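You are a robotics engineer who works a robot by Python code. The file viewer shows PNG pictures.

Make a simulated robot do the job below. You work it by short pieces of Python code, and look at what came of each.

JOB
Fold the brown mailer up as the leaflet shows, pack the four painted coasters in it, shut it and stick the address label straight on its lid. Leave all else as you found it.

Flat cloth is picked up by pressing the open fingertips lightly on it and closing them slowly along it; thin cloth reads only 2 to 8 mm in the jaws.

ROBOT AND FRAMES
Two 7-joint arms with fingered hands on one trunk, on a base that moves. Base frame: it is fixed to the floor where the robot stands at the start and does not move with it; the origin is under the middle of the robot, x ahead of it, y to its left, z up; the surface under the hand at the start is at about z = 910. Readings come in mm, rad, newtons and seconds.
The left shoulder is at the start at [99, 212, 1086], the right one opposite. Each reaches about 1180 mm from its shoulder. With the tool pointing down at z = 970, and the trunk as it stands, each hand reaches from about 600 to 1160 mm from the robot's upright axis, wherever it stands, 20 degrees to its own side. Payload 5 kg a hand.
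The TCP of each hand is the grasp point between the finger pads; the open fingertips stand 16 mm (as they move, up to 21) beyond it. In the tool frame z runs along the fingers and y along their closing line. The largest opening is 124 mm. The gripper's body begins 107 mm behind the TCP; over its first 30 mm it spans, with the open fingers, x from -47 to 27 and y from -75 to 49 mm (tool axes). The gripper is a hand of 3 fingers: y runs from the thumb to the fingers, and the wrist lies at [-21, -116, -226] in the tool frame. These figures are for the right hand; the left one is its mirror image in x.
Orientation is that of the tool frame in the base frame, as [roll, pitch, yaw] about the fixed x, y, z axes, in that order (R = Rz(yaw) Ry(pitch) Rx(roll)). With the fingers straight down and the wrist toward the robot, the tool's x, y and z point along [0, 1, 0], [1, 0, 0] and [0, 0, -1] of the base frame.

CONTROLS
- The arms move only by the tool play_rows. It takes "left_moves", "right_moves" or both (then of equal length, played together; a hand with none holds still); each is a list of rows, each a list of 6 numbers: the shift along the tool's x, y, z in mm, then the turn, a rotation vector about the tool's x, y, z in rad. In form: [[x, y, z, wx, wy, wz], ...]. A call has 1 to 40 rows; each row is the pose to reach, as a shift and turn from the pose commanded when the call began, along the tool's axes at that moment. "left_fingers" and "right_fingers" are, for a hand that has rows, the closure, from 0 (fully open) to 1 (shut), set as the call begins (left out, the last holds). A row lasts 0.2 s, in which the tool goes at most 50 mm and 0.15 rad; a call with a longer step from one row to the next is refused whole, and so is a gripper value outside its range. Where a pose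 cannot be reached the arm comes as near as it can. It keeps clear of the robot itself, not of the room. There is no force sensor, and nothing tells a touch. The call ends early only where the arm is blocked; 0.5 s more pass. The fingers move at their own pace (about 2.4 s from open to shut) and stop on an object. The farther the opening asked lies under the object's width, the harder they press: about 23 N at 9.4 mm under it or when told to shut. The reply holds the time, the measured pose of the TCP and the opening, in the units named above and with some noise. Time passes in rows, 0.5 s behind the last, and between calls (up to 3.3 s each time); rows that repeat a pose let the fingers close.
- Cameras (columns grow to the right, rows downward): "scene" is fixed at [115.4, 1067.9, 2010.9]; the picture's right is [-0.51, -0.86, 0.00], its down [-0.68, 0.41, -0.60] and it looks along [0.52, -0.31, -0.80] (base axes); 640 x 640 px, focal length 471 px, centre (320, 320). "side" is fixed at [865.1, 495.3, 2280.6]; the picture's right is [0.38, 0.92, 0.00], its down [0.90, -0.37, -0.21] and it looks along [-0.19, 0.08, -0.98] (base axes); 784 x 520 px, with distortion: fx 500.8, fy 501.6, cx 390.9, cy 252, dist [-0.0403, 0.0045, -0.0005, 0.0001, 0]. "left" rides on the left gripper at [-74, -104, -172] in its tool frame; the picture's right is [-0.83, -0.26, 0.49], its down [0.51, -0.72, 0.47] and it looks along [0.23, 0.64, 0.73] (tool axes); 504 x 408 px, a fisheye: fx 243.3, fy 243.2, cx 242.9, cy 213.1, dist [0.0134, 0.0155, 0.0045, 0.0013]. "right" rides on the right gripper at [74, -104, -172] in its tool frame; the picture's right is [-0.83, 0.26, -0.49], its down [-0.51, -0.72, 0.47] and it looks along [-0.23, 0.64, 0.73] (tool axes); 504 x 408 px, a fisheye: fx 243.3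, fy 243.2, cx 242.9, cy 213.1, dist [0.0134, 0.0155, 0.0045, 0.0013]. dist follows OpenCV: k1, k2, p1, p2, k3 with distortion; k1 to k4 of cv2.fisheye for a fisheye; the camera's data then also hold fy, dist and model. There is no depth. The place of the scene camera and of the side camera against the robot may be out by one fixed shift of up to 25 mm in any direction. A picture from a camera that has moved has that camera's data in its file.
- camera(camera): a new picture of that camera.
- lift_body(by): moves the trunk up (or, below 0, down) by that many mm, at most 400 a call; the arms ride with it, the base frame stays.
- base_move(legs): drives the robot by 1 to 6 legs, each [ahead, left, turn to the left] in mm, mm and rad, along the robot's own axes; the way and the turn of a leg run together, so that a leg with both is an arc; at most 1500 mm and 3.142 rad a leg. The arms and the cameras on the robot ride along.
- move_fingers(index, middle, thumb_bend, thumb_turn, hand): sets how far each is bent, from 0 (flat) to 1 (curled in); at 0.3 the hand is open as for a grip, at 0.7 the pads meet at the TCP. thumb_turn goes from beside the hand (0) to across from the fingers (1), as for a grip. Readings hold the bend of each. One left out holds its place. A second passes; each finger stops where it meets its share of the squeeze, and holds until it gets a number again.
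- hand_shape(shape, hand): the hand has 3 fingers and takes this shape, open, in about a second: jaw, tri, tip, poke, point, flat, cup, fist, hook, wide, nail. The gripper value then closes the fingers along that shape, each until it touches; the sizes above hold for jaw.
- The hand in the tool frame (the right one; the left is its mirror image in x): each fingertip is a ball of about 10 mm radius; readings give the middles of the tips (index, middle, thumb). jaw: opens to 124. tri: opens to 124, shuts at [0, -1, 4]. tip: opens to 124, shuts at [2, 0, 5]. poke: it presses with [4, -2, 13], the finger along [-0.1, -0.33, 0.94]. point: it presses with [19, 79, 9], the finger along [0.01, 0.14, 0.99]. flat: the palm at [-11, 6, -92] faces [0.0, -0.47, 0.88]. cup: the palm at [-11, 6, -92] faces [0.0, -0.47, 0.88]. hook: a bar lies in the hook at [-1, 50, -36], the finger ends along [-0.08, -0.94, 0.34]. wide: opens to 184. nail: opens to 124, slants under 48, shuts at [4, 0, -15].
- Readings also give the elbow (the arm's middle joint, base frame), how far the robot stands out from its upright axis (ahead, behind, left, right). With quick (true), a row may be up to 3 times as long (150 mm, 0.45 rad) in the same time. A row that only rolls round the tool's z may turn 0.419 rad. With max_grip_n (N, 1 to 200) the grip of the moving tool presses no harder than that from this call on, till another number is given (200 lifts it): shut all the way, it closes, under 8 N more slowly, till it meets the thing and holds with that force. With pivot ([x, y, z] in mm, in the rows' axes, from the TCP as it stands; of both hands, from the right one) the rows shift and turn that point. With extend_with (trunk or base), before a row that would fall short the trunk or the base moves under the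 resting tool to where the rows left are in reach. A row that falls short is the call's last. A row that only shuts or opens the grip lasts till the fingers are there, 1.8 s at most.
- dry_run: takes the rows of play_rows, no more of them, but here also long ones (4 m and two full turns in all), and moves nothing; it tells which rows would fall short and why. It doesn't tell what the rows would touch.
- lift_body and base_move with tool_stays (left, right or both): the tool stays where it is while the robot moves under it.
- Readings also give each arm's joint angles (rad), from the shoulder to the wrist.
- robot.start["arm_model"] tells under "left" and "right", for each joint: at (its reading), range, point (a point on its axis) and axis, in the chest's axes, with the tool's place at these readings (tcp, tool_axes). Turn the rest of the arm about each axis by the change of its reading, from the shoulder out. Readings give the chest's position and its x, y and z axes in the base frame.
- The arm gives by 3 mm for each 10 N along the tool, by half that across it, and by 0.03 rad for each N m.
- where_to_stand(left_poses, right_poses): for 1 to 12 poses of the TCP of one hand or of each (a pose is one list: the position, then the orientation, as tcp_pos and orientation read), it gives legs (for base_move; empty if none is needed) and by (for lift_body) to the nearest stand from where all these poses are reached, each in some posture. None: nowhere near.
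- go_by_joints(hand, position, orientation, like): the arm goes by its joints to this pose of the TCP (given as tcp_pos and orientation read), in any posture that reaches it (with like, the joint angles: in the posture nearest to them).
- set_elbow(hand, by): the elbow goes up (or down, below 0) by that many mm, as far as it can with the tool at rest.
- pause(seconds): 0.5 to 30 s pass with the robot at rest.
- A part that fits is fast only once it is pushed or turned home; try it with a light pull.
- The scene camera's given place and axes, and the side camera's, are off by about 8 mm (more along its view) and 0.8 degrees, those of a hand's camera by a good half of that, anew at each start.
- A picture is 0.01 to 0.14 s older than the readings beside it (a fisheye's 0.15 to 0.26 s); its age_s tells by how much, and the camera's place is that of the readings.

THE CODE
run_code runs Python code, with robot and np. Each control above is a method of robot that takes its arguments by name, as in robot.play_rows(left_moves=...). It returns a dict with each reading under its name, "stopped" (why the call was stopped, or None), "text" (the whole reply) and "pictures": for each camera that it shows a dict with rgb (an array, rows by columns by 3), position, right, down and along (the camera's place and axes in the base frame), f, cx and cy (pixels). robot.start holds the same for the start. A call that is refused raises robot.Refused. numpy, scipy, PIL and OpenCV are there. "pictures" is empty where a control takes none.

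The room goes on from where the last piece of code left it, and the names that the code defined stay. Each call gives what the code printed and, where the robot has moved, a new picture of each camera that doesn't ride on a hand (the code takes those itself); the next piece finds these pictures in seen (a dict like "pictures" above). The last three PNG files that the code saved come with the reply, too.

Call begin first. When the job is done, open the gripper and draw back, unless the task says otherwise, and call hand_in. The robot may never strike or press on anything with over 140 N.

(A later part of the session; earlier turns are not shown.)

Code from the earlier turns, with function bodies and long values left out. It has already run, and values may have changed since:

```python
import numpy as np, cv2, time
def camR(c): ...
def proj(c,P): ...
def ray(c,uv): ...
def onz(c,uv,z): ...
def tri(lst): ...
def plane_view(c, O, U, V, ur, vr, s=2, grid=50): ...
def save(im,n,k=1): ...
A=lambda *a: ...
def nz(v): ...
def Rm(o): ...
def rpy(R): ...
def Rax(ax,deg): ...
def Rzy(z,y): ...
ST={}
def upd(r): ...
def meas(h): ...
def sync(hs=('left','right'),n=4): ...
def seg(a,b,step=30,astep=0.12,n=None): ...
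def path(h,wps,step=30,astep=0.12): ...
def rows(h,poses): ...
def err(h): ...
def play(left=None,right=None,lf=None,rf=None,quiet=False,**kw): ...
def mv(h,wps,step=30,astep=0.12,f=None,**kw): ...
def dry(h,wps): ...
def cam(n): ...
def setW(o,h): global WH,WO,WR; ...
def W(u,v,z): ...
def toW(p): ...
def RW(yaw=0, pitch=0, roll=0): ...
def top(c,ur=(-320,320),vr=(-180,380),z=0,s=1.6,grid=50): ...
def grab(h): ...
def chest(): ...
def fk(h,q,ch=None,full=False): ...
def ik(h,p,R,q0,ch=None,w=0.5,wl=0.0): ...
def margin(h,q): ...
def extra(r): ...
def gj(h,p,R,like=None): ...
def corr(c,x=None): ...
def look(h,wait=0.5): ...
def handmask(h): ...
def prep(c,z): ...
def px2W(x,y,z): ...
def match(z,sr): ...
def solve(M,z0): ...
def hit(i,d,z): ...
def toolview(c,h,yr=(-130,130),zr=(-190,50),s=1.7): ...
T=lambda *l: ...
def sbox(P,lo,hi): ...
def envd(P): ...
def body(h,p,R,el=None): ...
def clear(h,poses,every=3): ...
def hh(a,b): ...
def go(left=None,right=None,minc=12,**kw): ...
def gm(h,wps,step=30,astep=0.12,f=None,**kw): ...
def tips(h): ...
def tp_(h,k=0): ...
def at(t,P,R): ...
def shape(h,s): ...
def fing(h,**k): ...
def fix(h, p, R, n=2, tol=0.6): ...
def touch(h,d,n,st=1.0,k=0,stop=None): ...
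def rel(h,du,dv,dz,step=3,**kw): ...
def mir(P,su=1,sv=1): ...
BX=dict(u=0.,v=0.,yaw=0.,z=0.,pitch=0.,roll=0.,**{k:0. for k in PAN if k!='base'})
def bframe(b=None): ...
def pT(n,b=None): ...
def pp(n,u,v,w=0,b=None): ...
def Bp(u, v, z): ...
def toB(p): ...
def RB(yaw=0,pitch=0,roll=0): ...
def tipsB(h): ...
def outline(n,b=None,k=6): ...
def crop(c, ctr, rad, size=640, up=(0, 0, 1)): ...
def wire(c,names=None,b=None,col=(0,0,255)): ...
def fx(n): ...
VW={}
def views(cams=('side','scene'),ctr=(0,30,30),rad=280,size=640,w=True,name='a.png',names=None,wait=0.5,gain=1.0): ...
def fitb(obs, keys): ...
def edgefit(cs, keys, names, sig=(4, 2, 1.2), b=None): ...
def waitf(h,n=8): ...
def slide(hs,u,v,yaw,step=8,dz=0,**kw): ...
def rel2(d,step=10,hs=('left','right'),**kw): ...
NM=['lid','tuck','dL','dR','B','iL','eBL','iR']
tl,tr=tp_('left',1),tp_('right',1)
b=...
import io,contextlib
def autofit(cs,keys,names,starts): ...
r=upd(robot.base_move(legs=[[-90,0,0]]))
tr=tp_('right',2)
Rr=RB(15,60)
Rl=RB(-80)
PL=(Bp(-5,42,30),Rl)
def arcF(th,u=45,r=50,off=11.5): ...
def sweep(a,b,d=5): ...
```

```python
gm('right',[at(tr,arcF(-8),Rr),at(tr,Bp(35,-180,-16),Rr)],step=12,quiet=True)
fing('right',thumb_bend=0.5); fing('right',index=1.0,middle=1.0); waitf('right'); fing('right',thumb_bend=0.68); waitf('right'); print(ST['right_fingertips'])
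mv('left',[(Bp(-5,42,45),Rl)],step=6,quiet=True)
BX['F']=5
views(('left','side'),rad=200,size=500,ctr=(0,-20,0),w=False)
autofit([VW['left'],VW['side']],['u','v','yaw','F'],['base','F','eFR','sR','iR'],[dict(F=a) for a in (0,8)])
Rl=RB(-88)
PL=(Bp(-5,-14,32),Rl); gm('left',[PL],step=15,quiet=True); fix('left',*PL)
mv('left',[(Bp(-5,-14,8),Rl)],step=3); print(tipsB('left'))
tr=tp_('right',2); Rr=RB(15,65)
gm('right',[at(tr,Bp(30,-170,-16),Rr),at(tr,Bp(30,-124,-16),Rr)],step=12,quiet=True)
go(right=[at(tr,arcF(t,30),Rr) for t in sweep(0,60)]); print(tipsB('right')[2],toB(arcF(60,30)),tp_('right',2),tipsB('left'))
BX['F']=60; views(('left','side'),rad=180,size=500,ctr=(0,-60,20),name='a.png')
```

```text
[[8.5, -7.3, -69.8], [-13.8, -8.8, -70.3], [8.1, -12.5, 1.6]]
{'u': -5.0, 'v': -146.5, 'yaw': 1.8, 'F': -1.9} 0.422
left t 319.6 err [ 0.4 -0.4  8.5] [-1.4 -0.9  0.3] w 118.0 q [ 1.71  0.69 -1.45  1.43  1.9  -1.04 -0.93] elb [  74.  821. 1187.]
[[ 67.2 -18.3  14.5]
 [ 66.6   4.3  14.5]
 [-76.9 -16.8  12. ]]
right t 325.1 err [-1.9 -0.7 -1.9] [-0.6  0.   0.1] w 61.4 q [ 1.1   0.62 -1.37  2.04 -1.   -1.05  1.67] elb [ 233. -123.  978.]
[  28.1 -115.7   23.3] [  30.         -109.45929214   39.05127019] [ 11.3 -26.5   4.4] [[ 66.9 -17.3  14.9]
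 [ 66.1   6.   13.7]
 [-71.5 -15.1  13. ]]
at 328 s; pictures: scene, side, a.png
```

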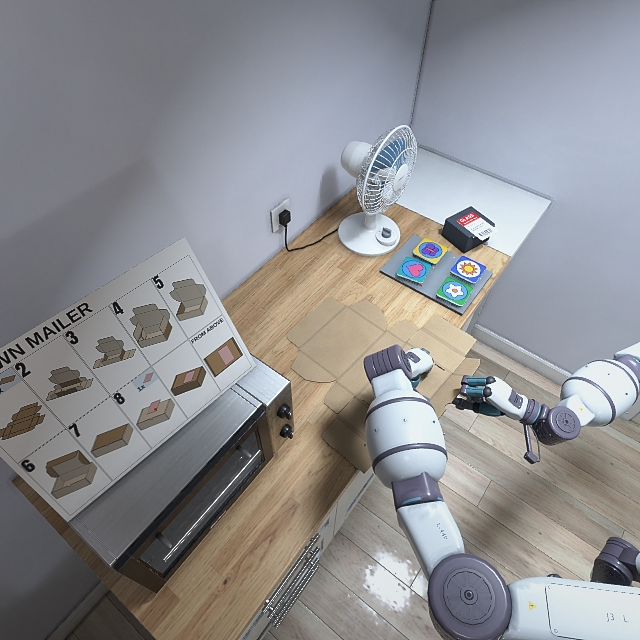

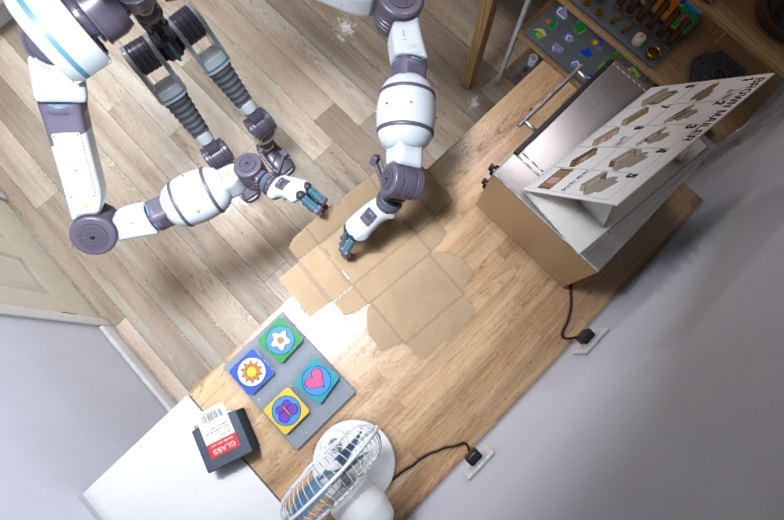

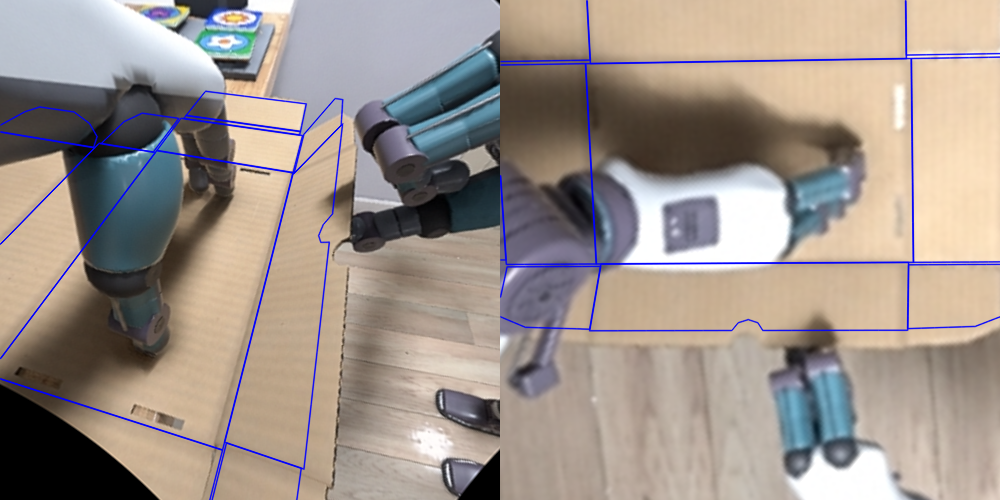

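```python
def angF(p,off=11.5):
    d=A(-74.5-p[1],p[2]-1.5); r=np.hypot(*d); return round(float(np.degrees(np.arctan2(d[1],d[0])+np.arcsin(off/r))),1),round(float(r),1)
for th in (55,65,75,85,92):
    t=tp_('right',2); t=tr+np.clip(t-tr,-25,25)
    gm('right',[at(t,arcF(th,30),Rr)],step=4,quiet=True); print(th,angF(tipsB('right')[2]),tp_('right',2),ST['right_bend'],err('right')[0].round(1),tipsB('left')[:,2])
BX['F']=90; views(('left','side'),rad=180,size=500,ctr=(0,-60,20),name='a.png')
```

```text
55 (52.9, 51.4) [ 11.4 -26.4   4.6] [1.0, 1.0, 0.34, 0.92] [-1.3 -0.9 -1.3] [15.2 13.8 15. ]
65 (63.8, 51.8) [ 11.4 -26.4   4.6] [1.0, 1.0, 0.34, 0.92] [-0.5 -1.7 -0.2] [15.3 14.  15.4]
75 (74.3, 51.2) [ 11.4 -26.4   4.6] [1.0, 1.0, 0.34, 0.91] [ 0.3 -2.4 -0.4] [15.3 14.  15.4]
85 (82.6, 52.2) [ 10.6 -26.4   3.7] [1.0, 1.0, 0.34, 0.92] [-1.1 -1.7 -0.2] [15.5 14.6 15.6]
92 (90.2, 52.4) [ 11.1 -25.    3.6] [1.0, 1.0, 0.35, 0.92] [-1.7 -1.  -0.5] [14.9 15.7 15.4]
at 339 s; pictures: scene, side, a.png
```

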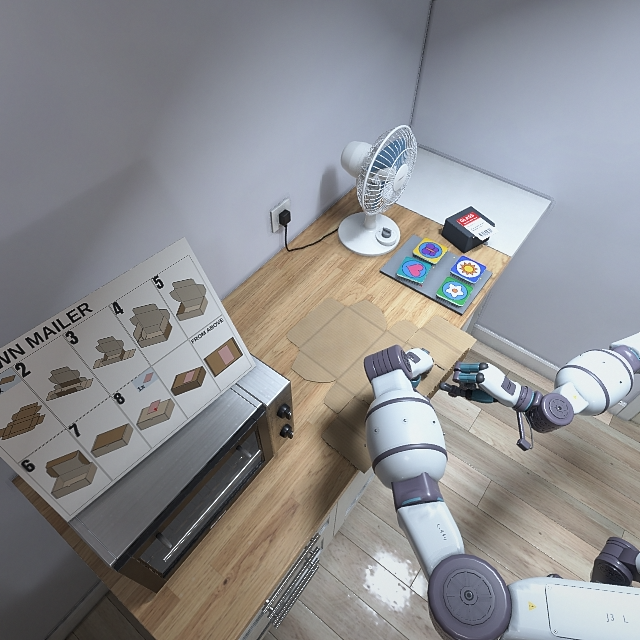

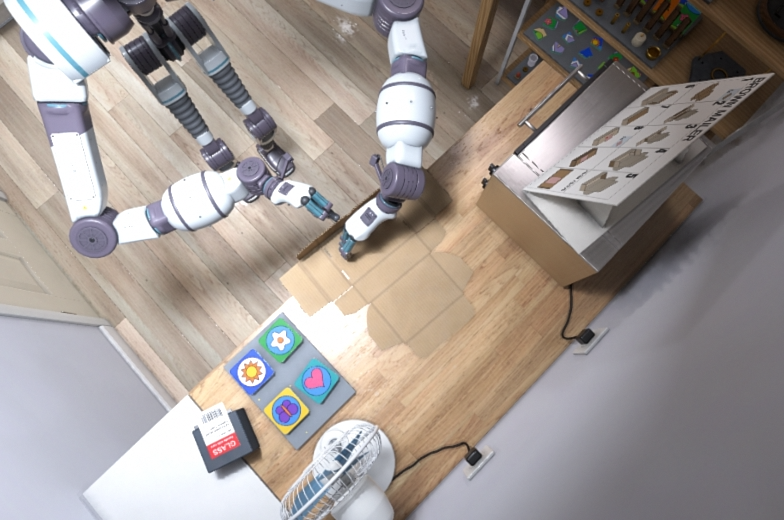

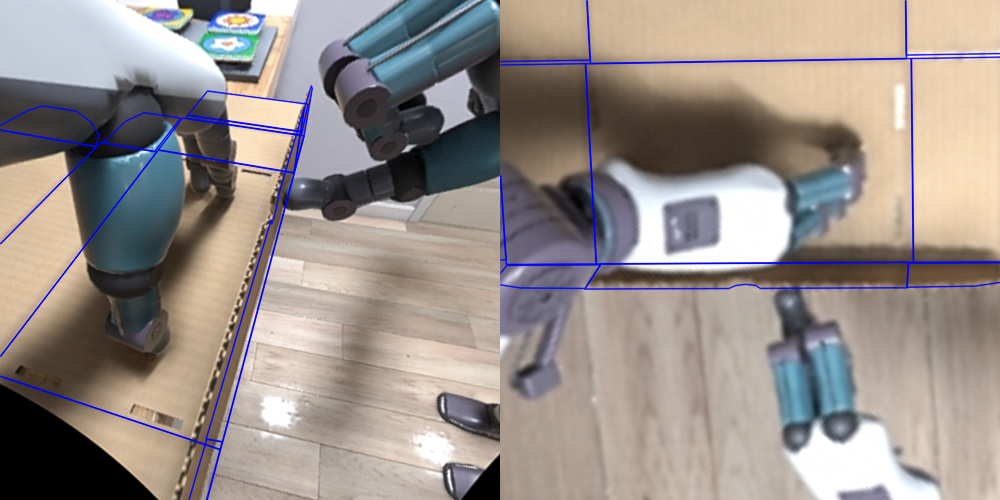

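```python
autofit([VW['left']],['v','F'],['F','base'],[dict(F=a) for a in (90,95)])
t=tp_('right',2)
go(right=[at(t,arcF(a,30,off=11.5+(92-a)*0.3),Rr) for a in sweep(92,35)],quiet=True); print(tp_('right',2),angF(tipsB('right')[2]))
views(('left','side'),rad=180,size=500,ctr=(0,-60,20),w=False,wait=1.5)
autofit([VW['left'],VW['side']],['F'],['F','eFR'],[dict(F=a) for a in range(30,91,10)])
views(('left','side'),rad=180,size=500,ctr=(0,-60,20),w=False,wait=8)
autofit([VW['left'],VW['side']],['F'],['F','eFR'],[dict(F=a) for a in range(30,91,10)])
save(np.concatenate([wire(VW['left']),wire(VW['side'])],1),'a.png')
```

```text
{'v': -143.6, 'F': 84.0} 0.303
[  9.3 -21.    1.1] (18.0, 58.3)
{'F': 66.0} 0.495
{'F': 65.0} 0.518
at 359 s; pictures: scene, side, a.png
```

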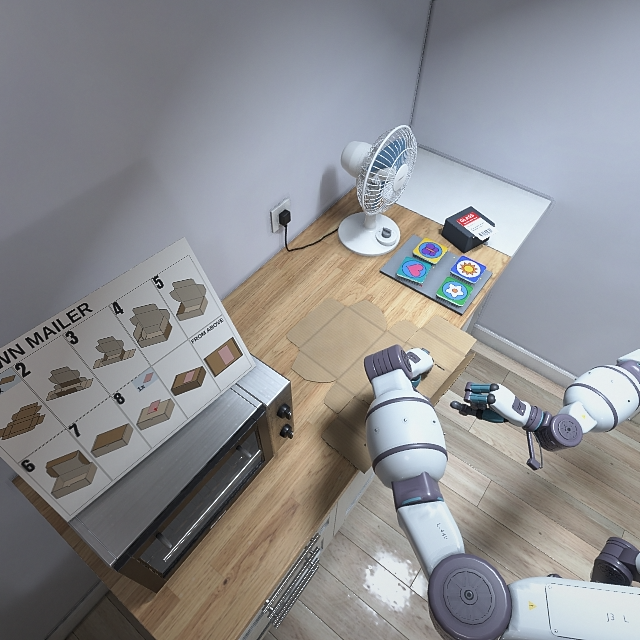

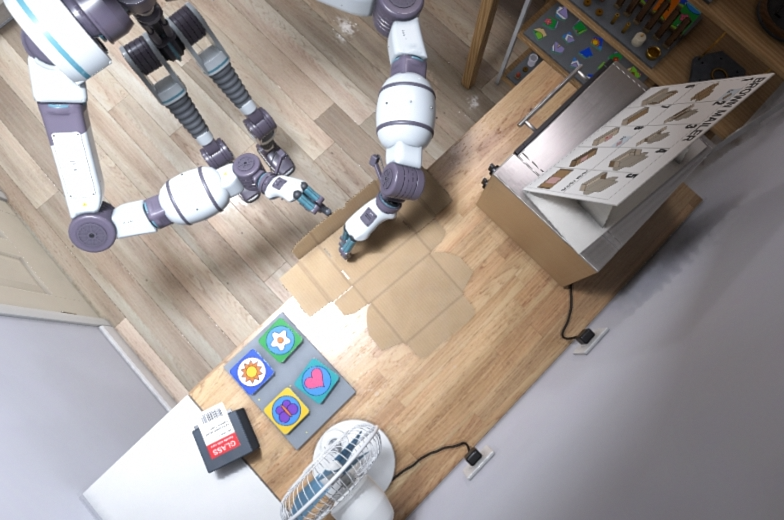

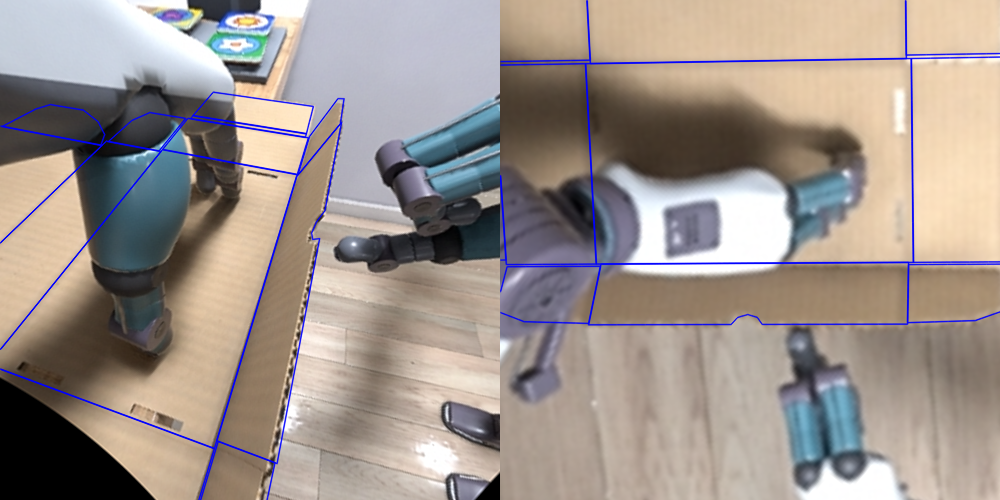

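```python
BX['v']=-145
mv('left',[(Bp(-5,-14,30),Rl)],step=6,quiet=True); mv('left',[(Bp(-5,8,30),Rl)],step=10,quiet=True); mv('left',[(Bp(-5,8,10),Rl)],step=3,quiet=True); print(tipsB('left'))
Rr=RB(15,60); t=tp_('right',2)
gm('right',[at(t,arcF(50,30,r=54),Rr)],step=8,quiet=True)
for th in (70,85,100,108,114):
    t=tp_('right',2)
    gm('right',[at(t,arcF(th,30,r=54),Rr)],step=4,quiet=True); print(th,angF(tipsB('right')[2]),tp_('right',2),err('right')[0].round(1),tipsB('left')[:,2])
BX['F']=114; views(('left',),rad=180,size=500,ctr=(0,-60,20),name='a.png'); v1=wire(VW['left'])
t=tp_('right',2)
go(right=[at(t,arcF(a,30,r=54,off=11.5+(114-a)*0.3),Rr) for a in sweep(114,60)],quiet=True)
views(('left','side'),rad=180,size=500,ctr=(0,-60,20),w=False,wait=3)
autofit([VW['left'],VW['side']],['F'],['F','eFR'],[dict(F=a) for a in range(75,101,8)])
save(np.concatenate([v1,wire(VW['left']),wire(VW['side'])],1),'a.png')
```

```text
[[ 66.2   3.6  14.5]
 [ 65.8  26.5  14.8]
 [-77.8   6.6  13.8]]
70 (69.3, 53.6) [ 10.4 -23.    2.9] [-0.1 -0.6  0.8] [14.7 14.9 13.9]
85 (81.2, 52.6) [ 10.6 -27.7   2.5] [ 0.5 -2.3  0. ] [14.5 13.5 13.5]
100 (99.0, 52.1) [ 11.  -29.8   4.1] [-0.8 -2.3 -0.6] [13.6 12.9 12.4]
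108 (105.4, 53.5) [ 11.  -29.8   4.1] [-2.3 -2.  -1.6] [14.5 13.8 12.1]
114 (111.3, 56.8) [ 11.2 -28.8   2.6] [-0.3 -2.2  0.3] [14.2 13.5 13.4]
{'F': 86.4} 0.592
at 386 s; pictures: scene, side, a.png
```

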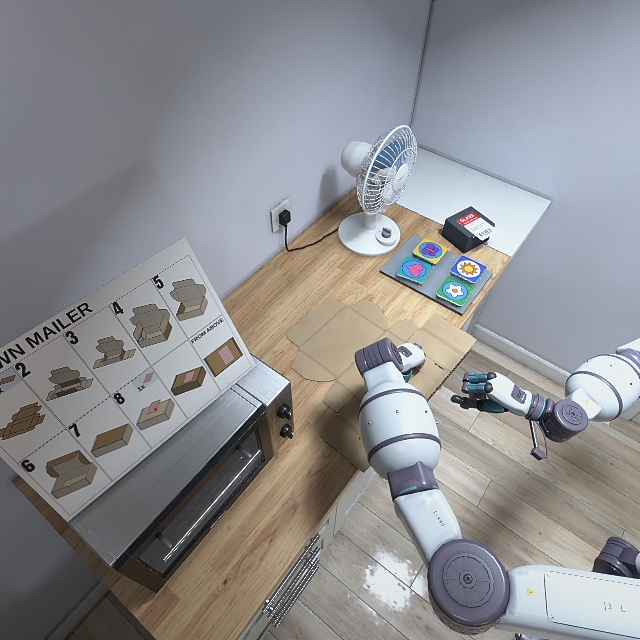

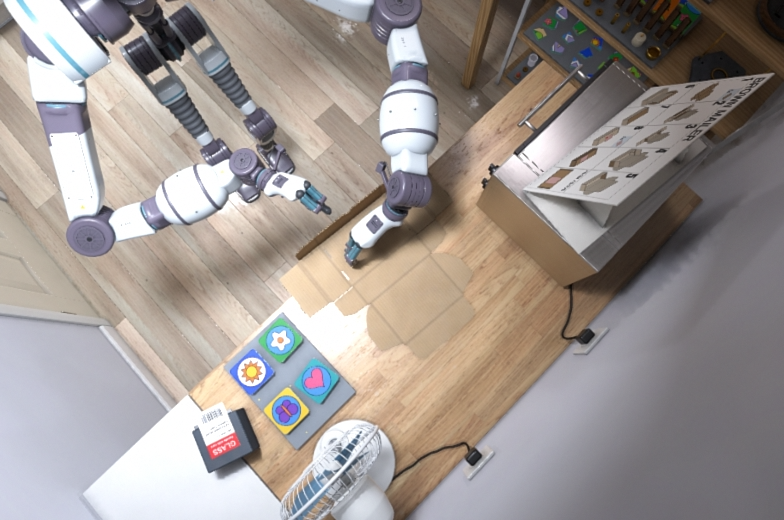

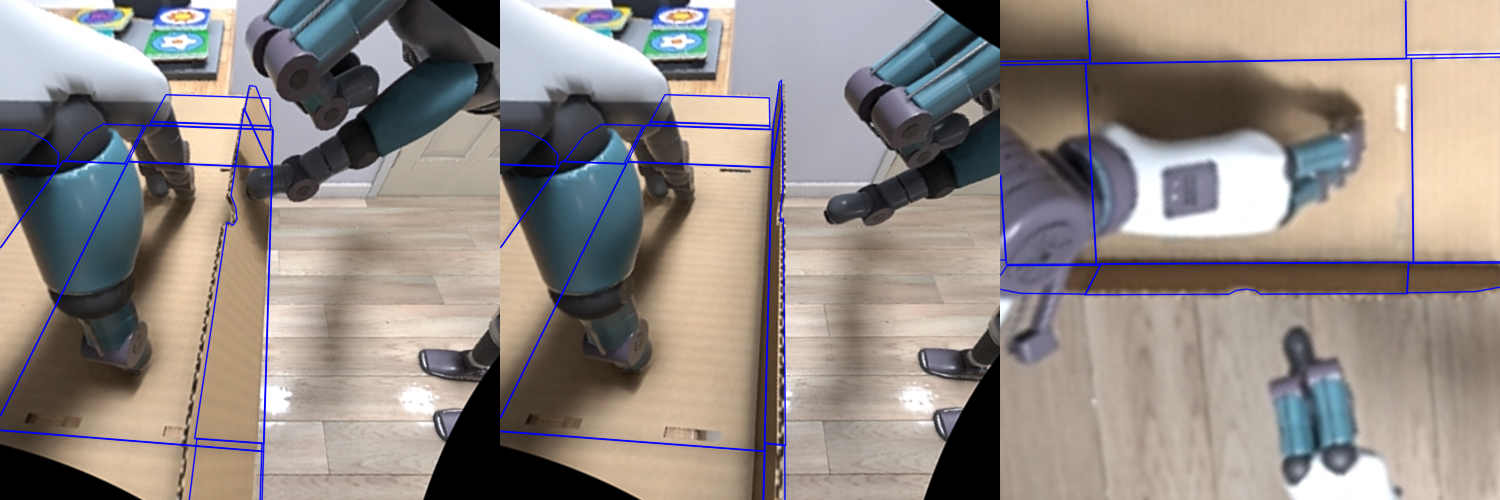

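```python
gm('right',[at(tr,Bp(120,-190,90),RB(15,50))],step=20,quiet=True)
mv('left',[(Bp(-5,8,40),Rl)],step=6,quiet=True); mv('left',[(Bp(-5,8,130),Rl)],step=20,quiet=True)
gm('right',[at(tr,Bp(260,-60,170),RB(50,35))],quiet=True)
gm('left',[(Bp(-90,-150,150),RB(-15,10))],quiet=True)
shape('left','flat'); fing('right',index=0.0,middle=0.0); waitf('right'); fing('right',thumb_bend=0.68,thumb_turn=1.0); waitf('right'); waitf('left'); sync(n=1)
print(ST['right_fingertips'],ST['left_fingertips'])
tr=tp_('right',2); tl=tp_('left',0)
views(('side','left'),rad=260,size=560,ctr=(0,60,20),w=False)
autofit([VW['side']],['u','v','yaw'],['lid','tuck','dL','dR','B','eBL','eBR'],[{}])
R0=RB(70,35)
P=path('right',[at(tr,Bp(200,215,120),R0),at(tr,Bp(195,215,17),R0)]); print(clear('right',P)); go(right=P)
Rl=RB(-12,10)
gm('left',[at(tl,Bp(-25,-42,90),Rl)]); print(tipsB('left'),tipsB('right'))
views(('side','right'),rad=260,size=560,ctr=(0,60,20))
```

```text
[[15.6, 119.4, -29.5], [-14.9, 129.5, -24.3], [-4.1, -32.4, 8.0]] [[-15.9, 115.1, -26.1], [14.6, 131.0, -24.2], [-51.5, 70.3, -58.0]]
{'u': -4.5, 'v': -146.2, 'yaw': 1.2} 0.156
((52, 'board', 'thumb', 13), 6.1, 0.12)
Traceback (most recent call last):
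  File "code37", line 12, in <module>
    P=path('right',[at(tr,Bp(200,215,120),R0),at(tr,Bp(195,215,17),R0)]); print(clear('right',P)); go(right=P)
                                                                                                   ~~^^^^^^^^^
RuntimeError: right clearance ((52, 'board', 'thumb', 13), 6.1, 0.12)
at 415 s; pictures: scene, side, a.png
```

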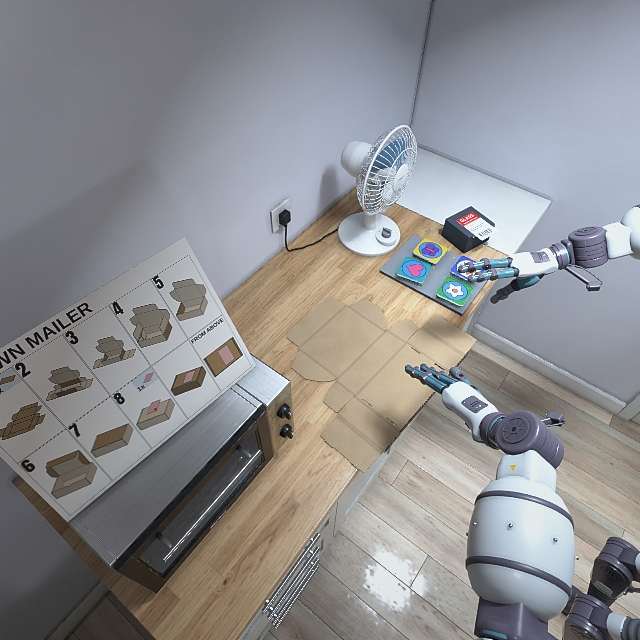

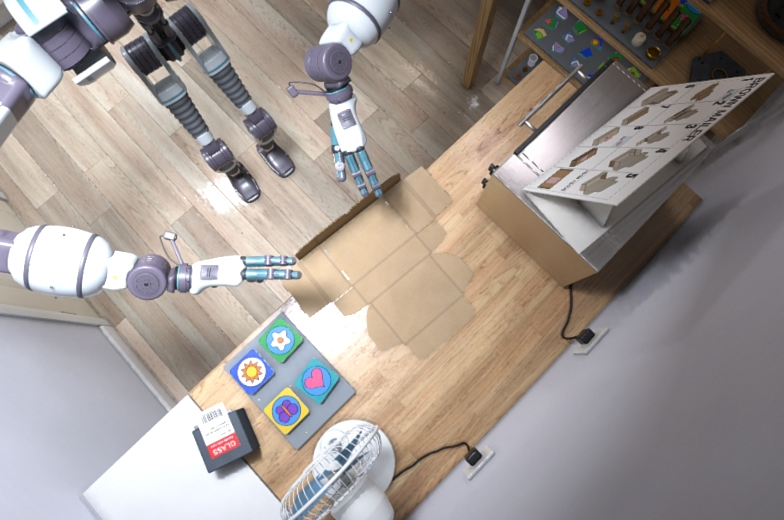

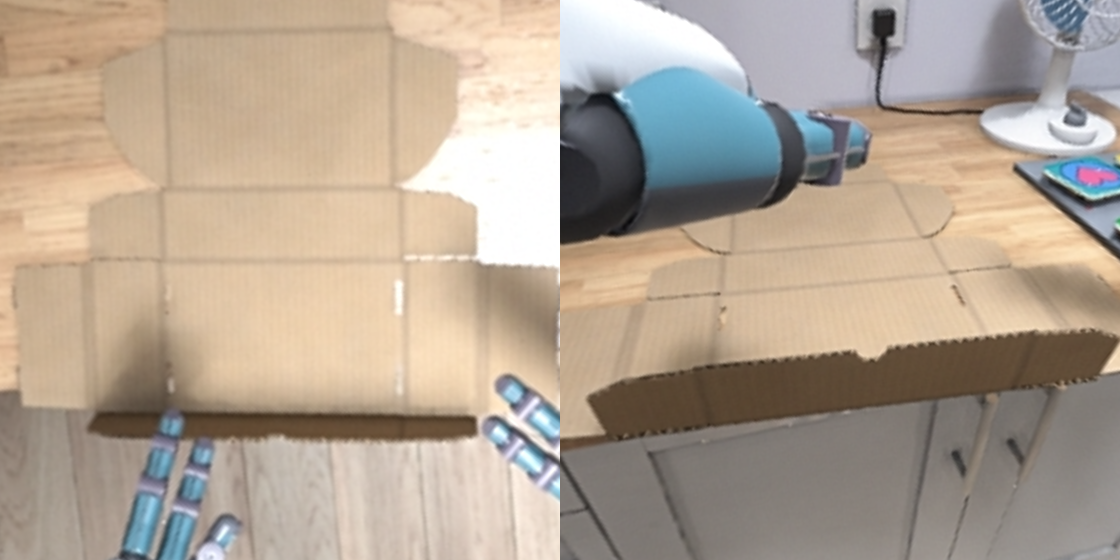

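```python
rel2((0,-60,20),step=20,quiet=True)
r=upd(robot.base_move(legs=[[90,0,0]])); print(r['robot x, y, heading'])
fing('right',thumb_bend=0.75); waitf('right'); sync(n=2); print(ST['right_fingertips'],ST['right_bend'])
tr=tp_('right',2); tl=tp_('left',0)
R0=RB(70,35)
P=path('right',[at(tr,Bp(200,215,120),R0),at(tr,Bp(195,215,17),R0)]); print(clear('right',P)); go(right=P)
Rl=RB(-12,10)
gm('left',[at(tl,Bp(-25,-42,90),Rl)]); print(tipsB('left'),tipsB('right'))
views(('side','right'),rad=260,size=560,ctr=(0,60,20))
```

```text
[-126.0, 256.7, 0.285]
[[15.6, 119.4, -29.5], [-15.1, 131.1, -23.8], [-0.3, -23.8, 9.0]] [0.0, 0.0, 0.32, 1.0]
((45, 'board', 'thumb', 12), 0.0, 0.24)
right t 425.6 err [-0.5 -0.9 -0. ] [0.  0.1 0.2] w 133.7 q [ 1.99  0.51 -2.16  0.99  0.37  0.8   1.2 ] elb [ 465.  -12. 1260.]
left t 427.1 err [-0.9 -1.2  1.4] [ 0.  -0.1  0.1] w 0.0 q [ 1.71  1.13 -1.63  2.48  0.44 -1.23  1.38] elb [ -22.  937. 1212.]
[[-24.3 -43.3  91.6]
 [-50.8 -21.3  92.5]
 [  0.3 -99.3 115.1]] [[100.6 232.2 130.5]
 [ 98.9 265.4 132.6]
 [195.4 216.7  18.7]]
at 428 s; pictures: scene, side, a.png
```

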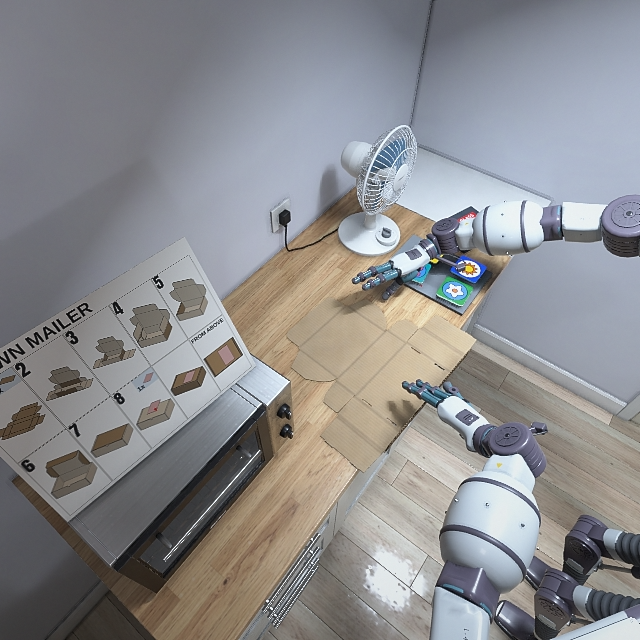

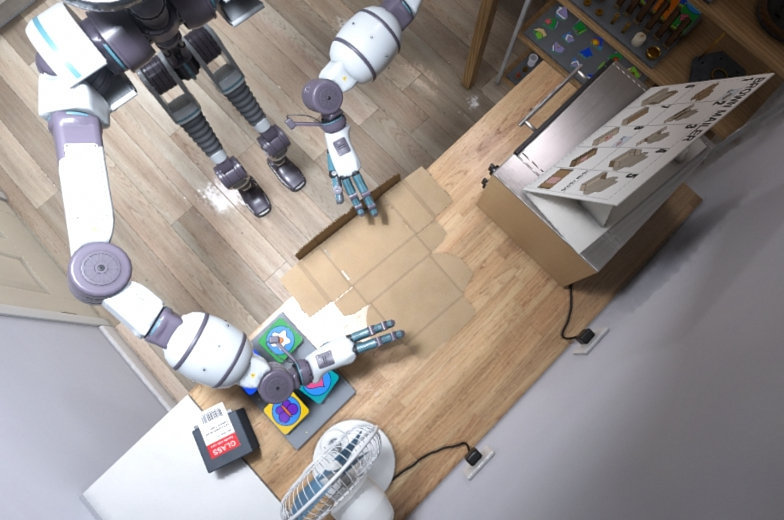

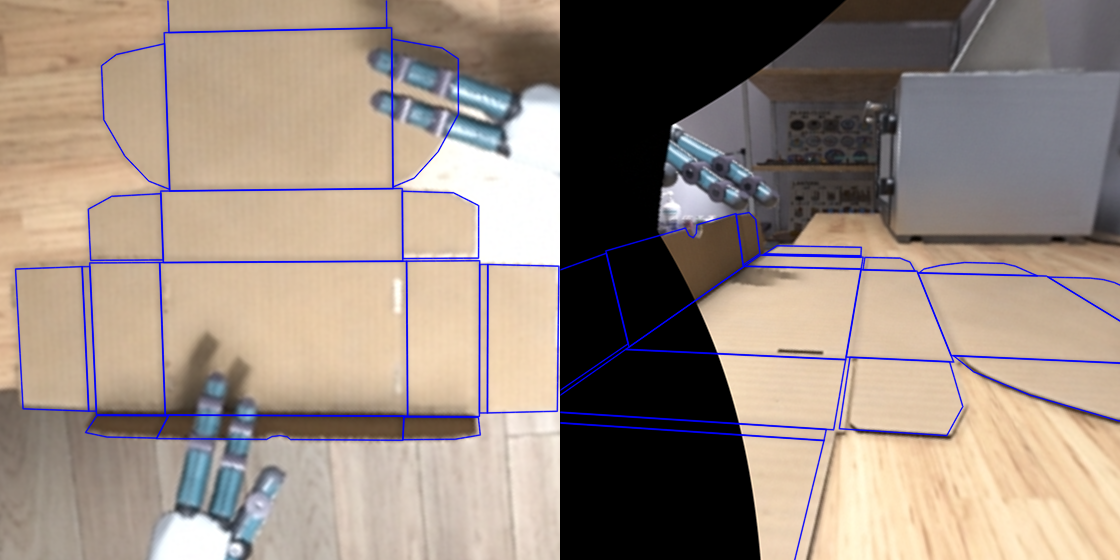

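```python
gm('right',[at(tr,Bp(200,215,100),R0)],quiet=True)
shape('right','jaw'); play(rf=1.0,quiet=True); waitf('right'); fing('right',index=0.0,middle=0.0); waitf('right'); print(ST['right_fingertips'],ST['right_bend'])
tr=tp_('right',2); R0=RB(72,38)
P=at(tr,Bp(192,222,16),R0); gm('right',[P],step=15); fix('right',*P)
mv('left',[at(tl,Bp(-25,-42,70),Rl)],step=4,quiet=True)
mv('left',[at(tl,Bp(-25,-48,56),Rl)],step=2); print(tipsB('left'),tipsB('right'))
views(('right',),rad=200,size=700,ctr=(50,150,20))
```

```text
[[16.8, 121.8, -33.2], [-15.2, 131.2, -24.2], [2.7, 16.2, -6.8]] [0.0, 0.0, 0.95, 0.86]
Traceback (most recent call last):
  File "code39", line 5, in <module>
    P=at(tr,Bp(192,222,16),R0); gm('right',[P],step=15); fix('right',*P)
                                ~~^^^^^^^^^^^^^^^^^^^^^
RuntimeError: right clearance ((-1, 'board', 'thumb', 8), 0.0, 0.51)
at 442 s; pictures: scene, side
```

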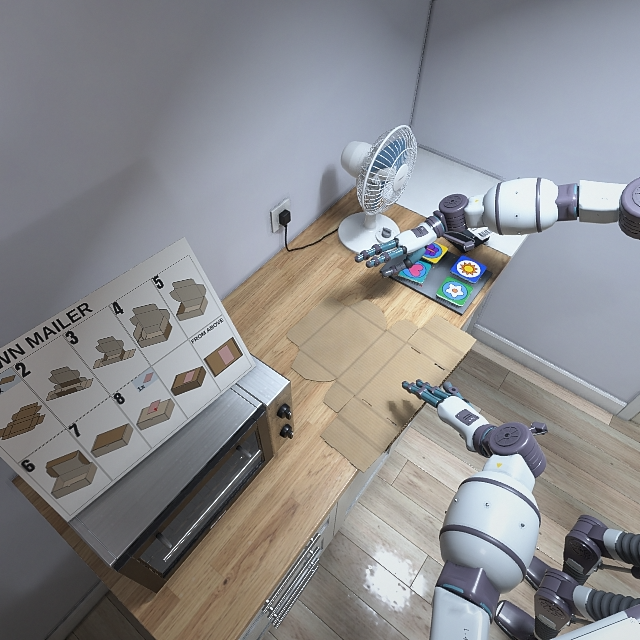

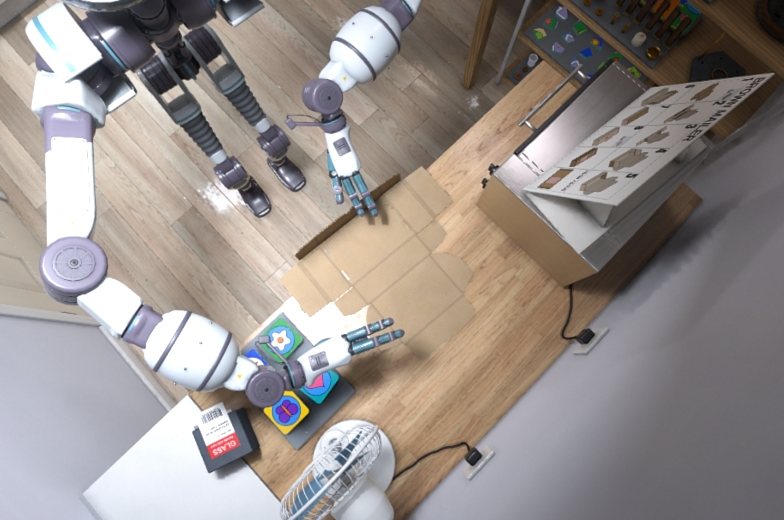

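```python
R0=RB(72,22)
P=at(tr,Bp(185,222,17),R0); gm('right',[at(tr,Bp(185,222,80),R0),P],step=15); fix('right',*P)
mv('left',[at(tl,Bp(-25,-42,70),Rl)],step=4,quiet=True)
mv('left',[at(tl,Bp(-25,-48,56),Rl)],step=2); print(tipsB('left'),tipsB('right'))
views(('right',),rad=200,size=700,ctr=(100,150,20))
```

```text
right t 444.2 err [-0.7  0.9  0.5] [0.2 0.2 0. ] w 96.1 q [ 1.99  0.46 -2.16  0.91  0.06  0.81  1.44] elb [ 471.   12. 1259.]
left t 448.6 err [0.  0.4 0.4] [-0.1 -0.2  0.1] w 0.0 q [ 1.63  1.12 -1.65  2.47  0.35 -1.21  1.4 ] elb [ -27.  938. 1192.]
[[ -24.   -45.3   61.9]
 [ -52.2  -26.    57.8]
 [  -1.2 -104.    80.4]] [[ 96.4 235.2  81.4]
 [ 94.7 269.4  76.7]
 [184.7 221.9  17.5]]
at 449 s; pictures: scene, side, a.png
```

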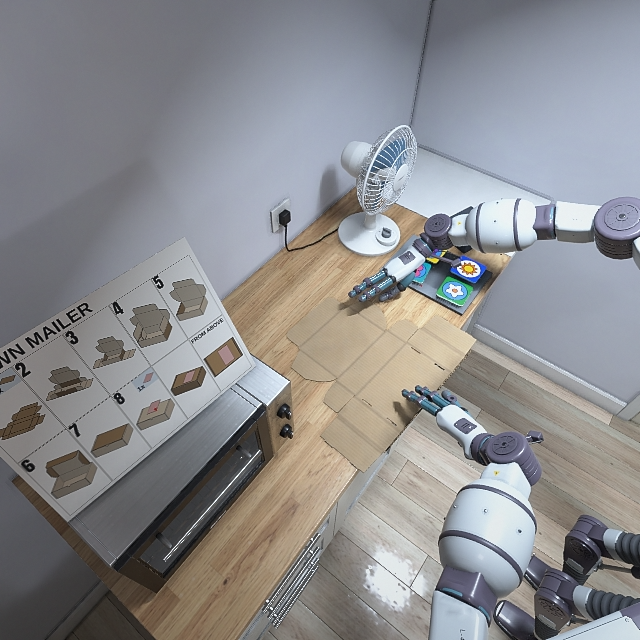

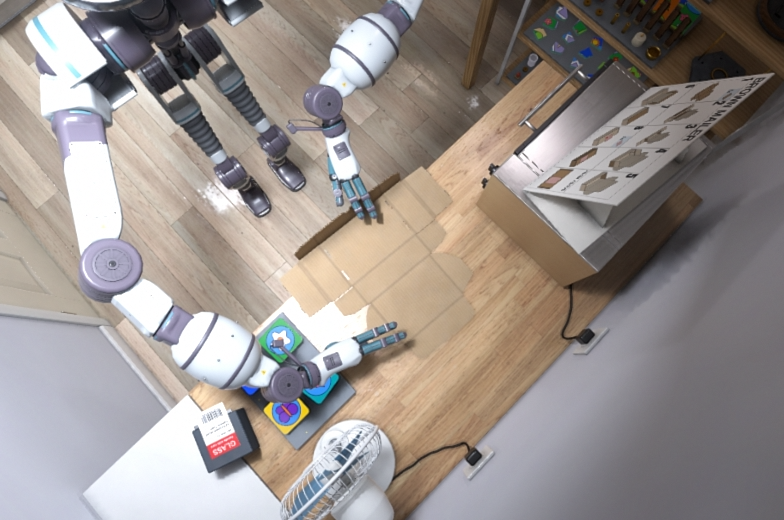

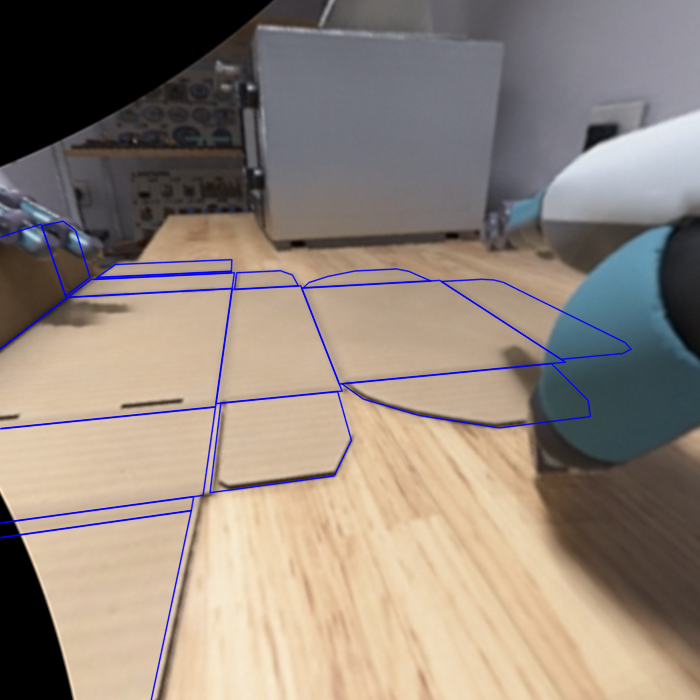

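```python
mv('left',[at(tl,Bp(-25,-54,44),Rl)],step=2); print(tipsB('left'))
views(('right',),rad=200,size=600,ctr=(100,150,20))
```

```text
left t 450.9 err [0.8 0.7 1.5] [-0.1 -0.2 -0. ] w 119.2 q [ 1.61  1.12 -1.68  2.46  0.3  -1.2   1.42] elb [ -25.  936. 1190.]
[[ -24.2  -51.5   48.8]
 [ -52.   -31.2   46.9]
 [  -1.1 -109.2   69.5]]
at 451 s; pictures: scene, side, a.png
```

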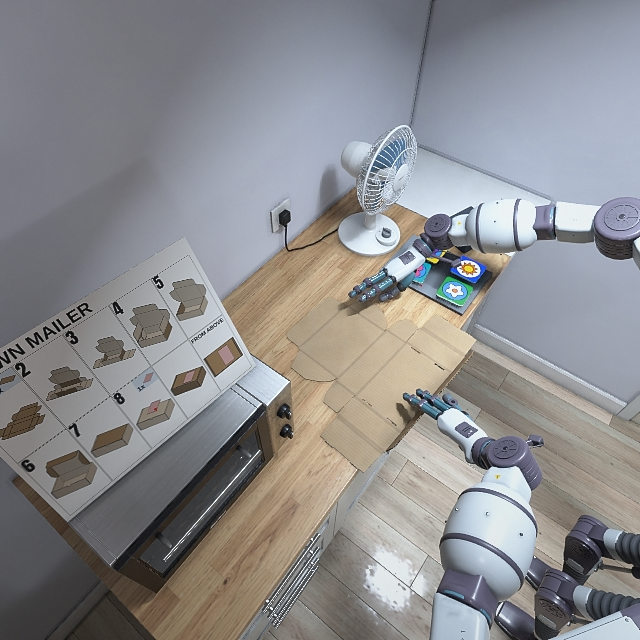

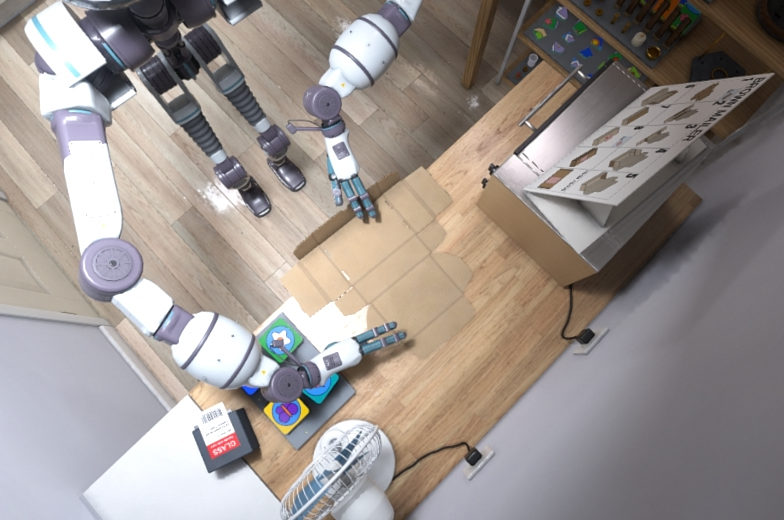

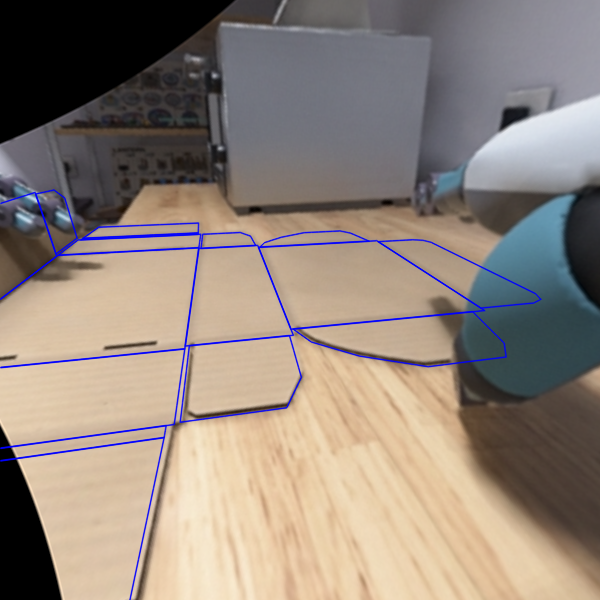

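```python
views(('side','scene'),rad=200,size=500,ctr=(0,-40,20),w=False,wait=0)
autofit([VW['side'],VW['scene']],['F'],['F','eFR','eFL'],[dict(F=a) for a in range(50,91,10)]); v1=wire(VW['side'])
mv('left',[at(tl,Bp(-25,-42,70),Rl),at(tl,Bp(-25,-42,100),Rl)],step=4,quiet=True)
views(('side','scene'),rad=200,size=500,ctr=(0,-40,20),w=False,wait=1.5)
autofit([VW['side'],VW['scene']],['F'],['F','eFR','eFL'],[dict(F=a) for a in range(50,91,10)])
save(np.concatenate([v1,wire(VW['side']),wire(VW['scene'])],1),'a.png')
```

```text
{'F': 75.5} 0.597
{'F': 77.7} 0.62
at 456 s; pictures: scene, side, a.png
```

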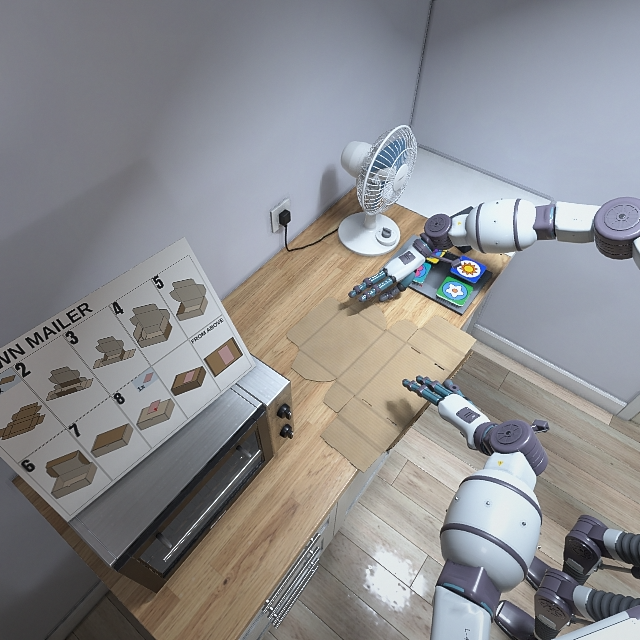

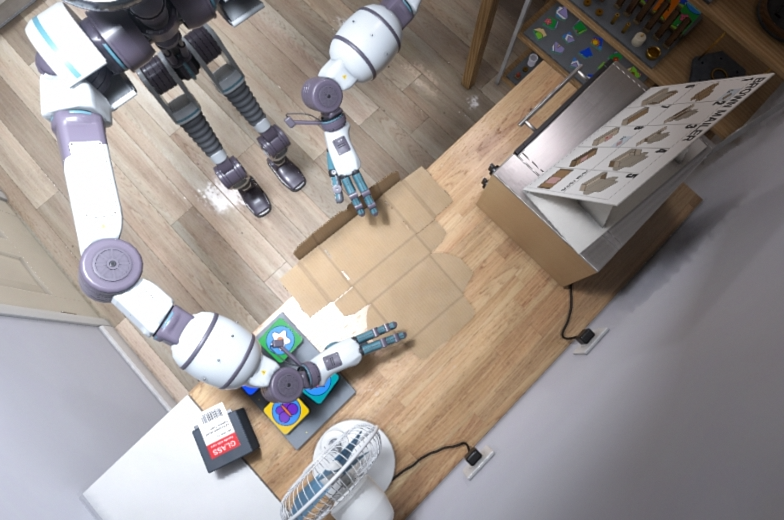

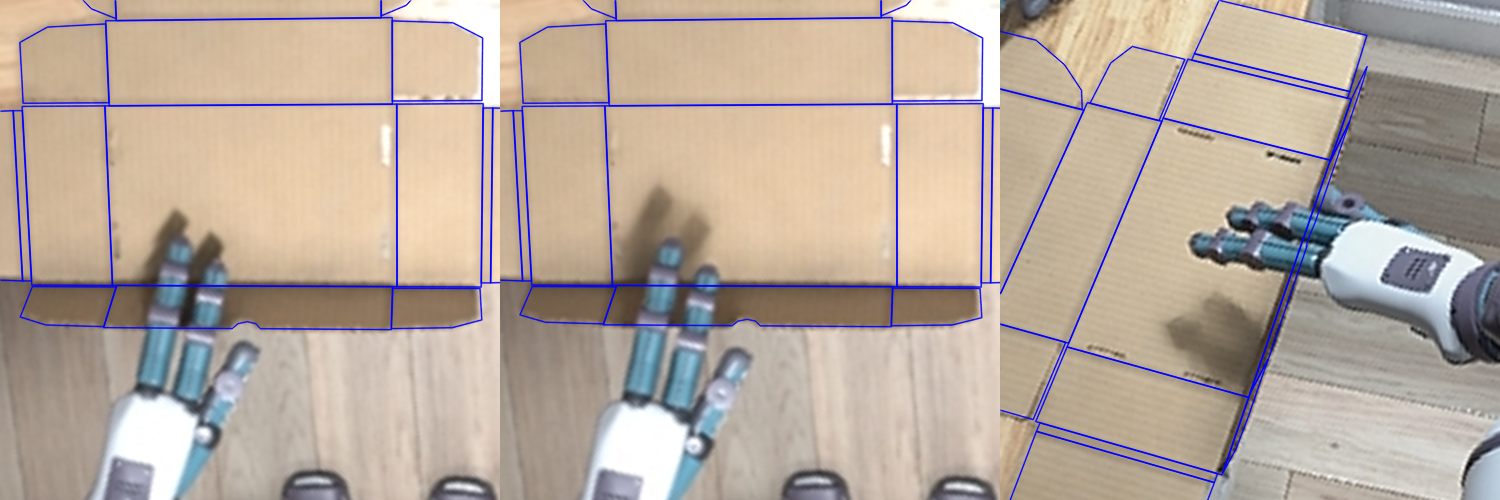

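```python
mv('left',[at(tl,Bp(-25,-48,65),Rl)],step=6,quiet=True)
ims=[]
for z in (44,36,29):
    mv('left',[at(tl,Bp(-25,-48,z),Rl)],step=2,quiet=True); print(tipsB('left')[:2],err('left')[0].round(1))
    views(('right',),rad=200,size=480,ctr=(100,130,20)); ims.append(wire(VW['right']))
save(np.concatenate(ims,1),'a.png')
```

```text
[[-24.9 -46.3  48.4]
 [-51.4 -26.4  45. ]] [-0.3 -0.1 -0.1]
[[-24.9 -45.6  42.8]
 [-51.8 -27.6  37.1]] [-1.4 -0.2 -0.3]
[[-24.2 -46.5  34. ]
 [-52.3 -26.7  30.1]] [-0.8  0.5 -0.1]
at 465 s; pictures: scene, side, a.png
```

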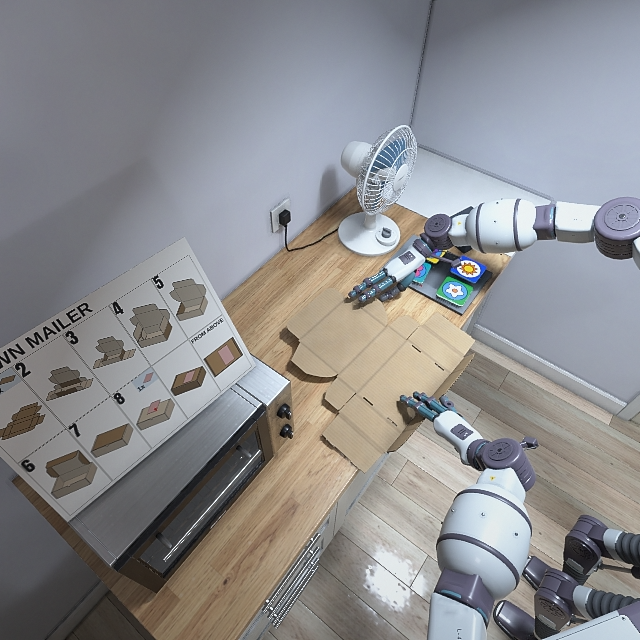

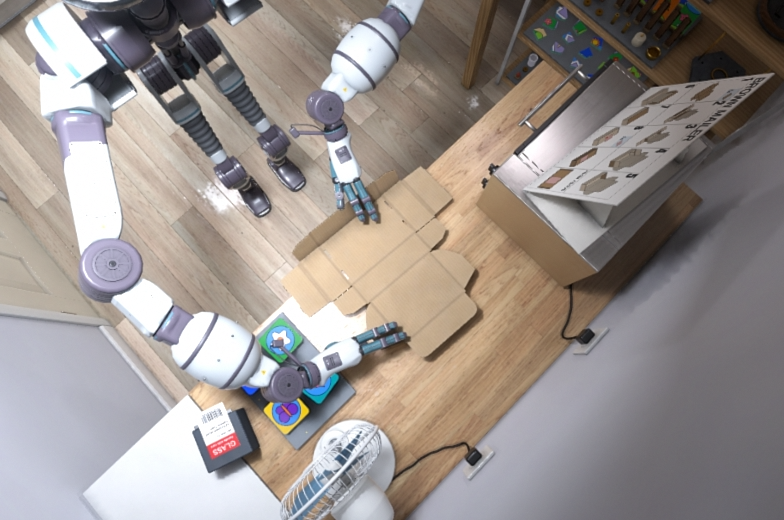

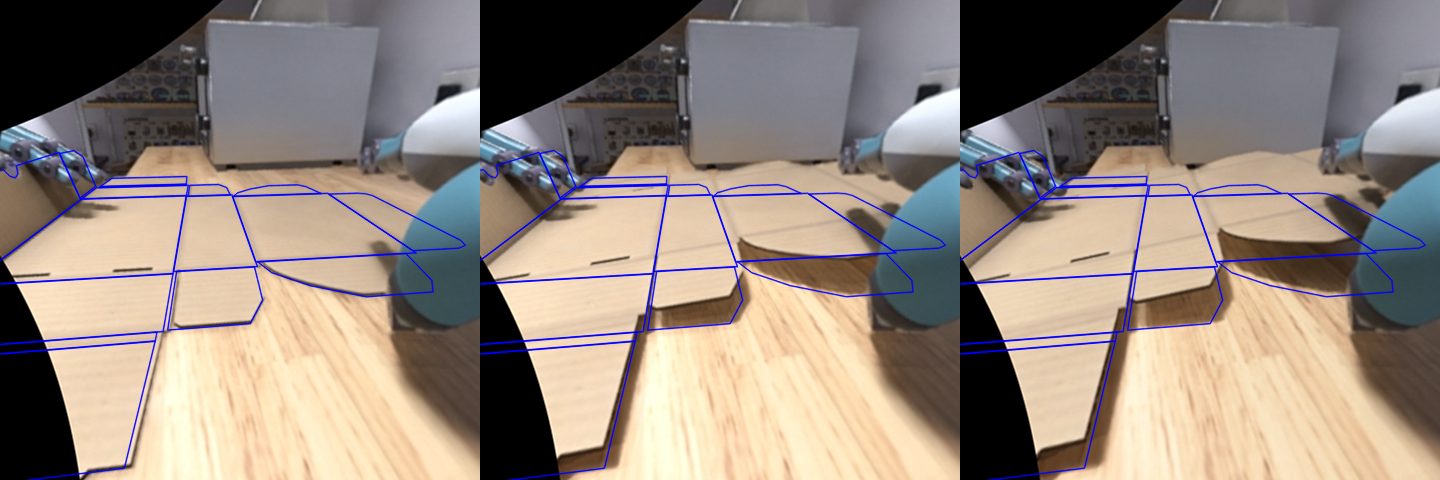

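```python
mv('left',[at(tl,Bp(-25,-49,26),Rl)],step=2,quiet=True)
gm('right',[at(tr,Bp(180,222,14.5),R0),at(tr,Bp(128,228,14.5),R0)],step=5); print(tipsB('right'))
views(('right',),rad=200,size=480,ctr=(100,130,20)); v1=wire(VW['right'])
mv('left',[at(tl,Bp(-25,-48,60),Rl)],step=3,quiet=True); mv('left',[at(tl,Bp(-25,-40,110),Rl)],step=10,quiet=True)
views(('right','side'),rad=220,size=480,ctr=(60,110,20))
save(np.concatenate([v1,wire(VW['right']),wire(VW['side'])],1),'a.png')
```

```text
right t 469.0 err [-1.  -0.3 -0.6] [0.2 0.2 0.1] w 96.1 q [ 1.98  0.39 -2.15  0.9   0.05  0.76  1.48] elb [ 471.   47. 1255.]
[[ 40.1 240.8  78.2]
 [ 38.5 274.9  73.3]
 [128.  226.9  13.9]]
at 475 s; pictures: scene, side, a.png
```

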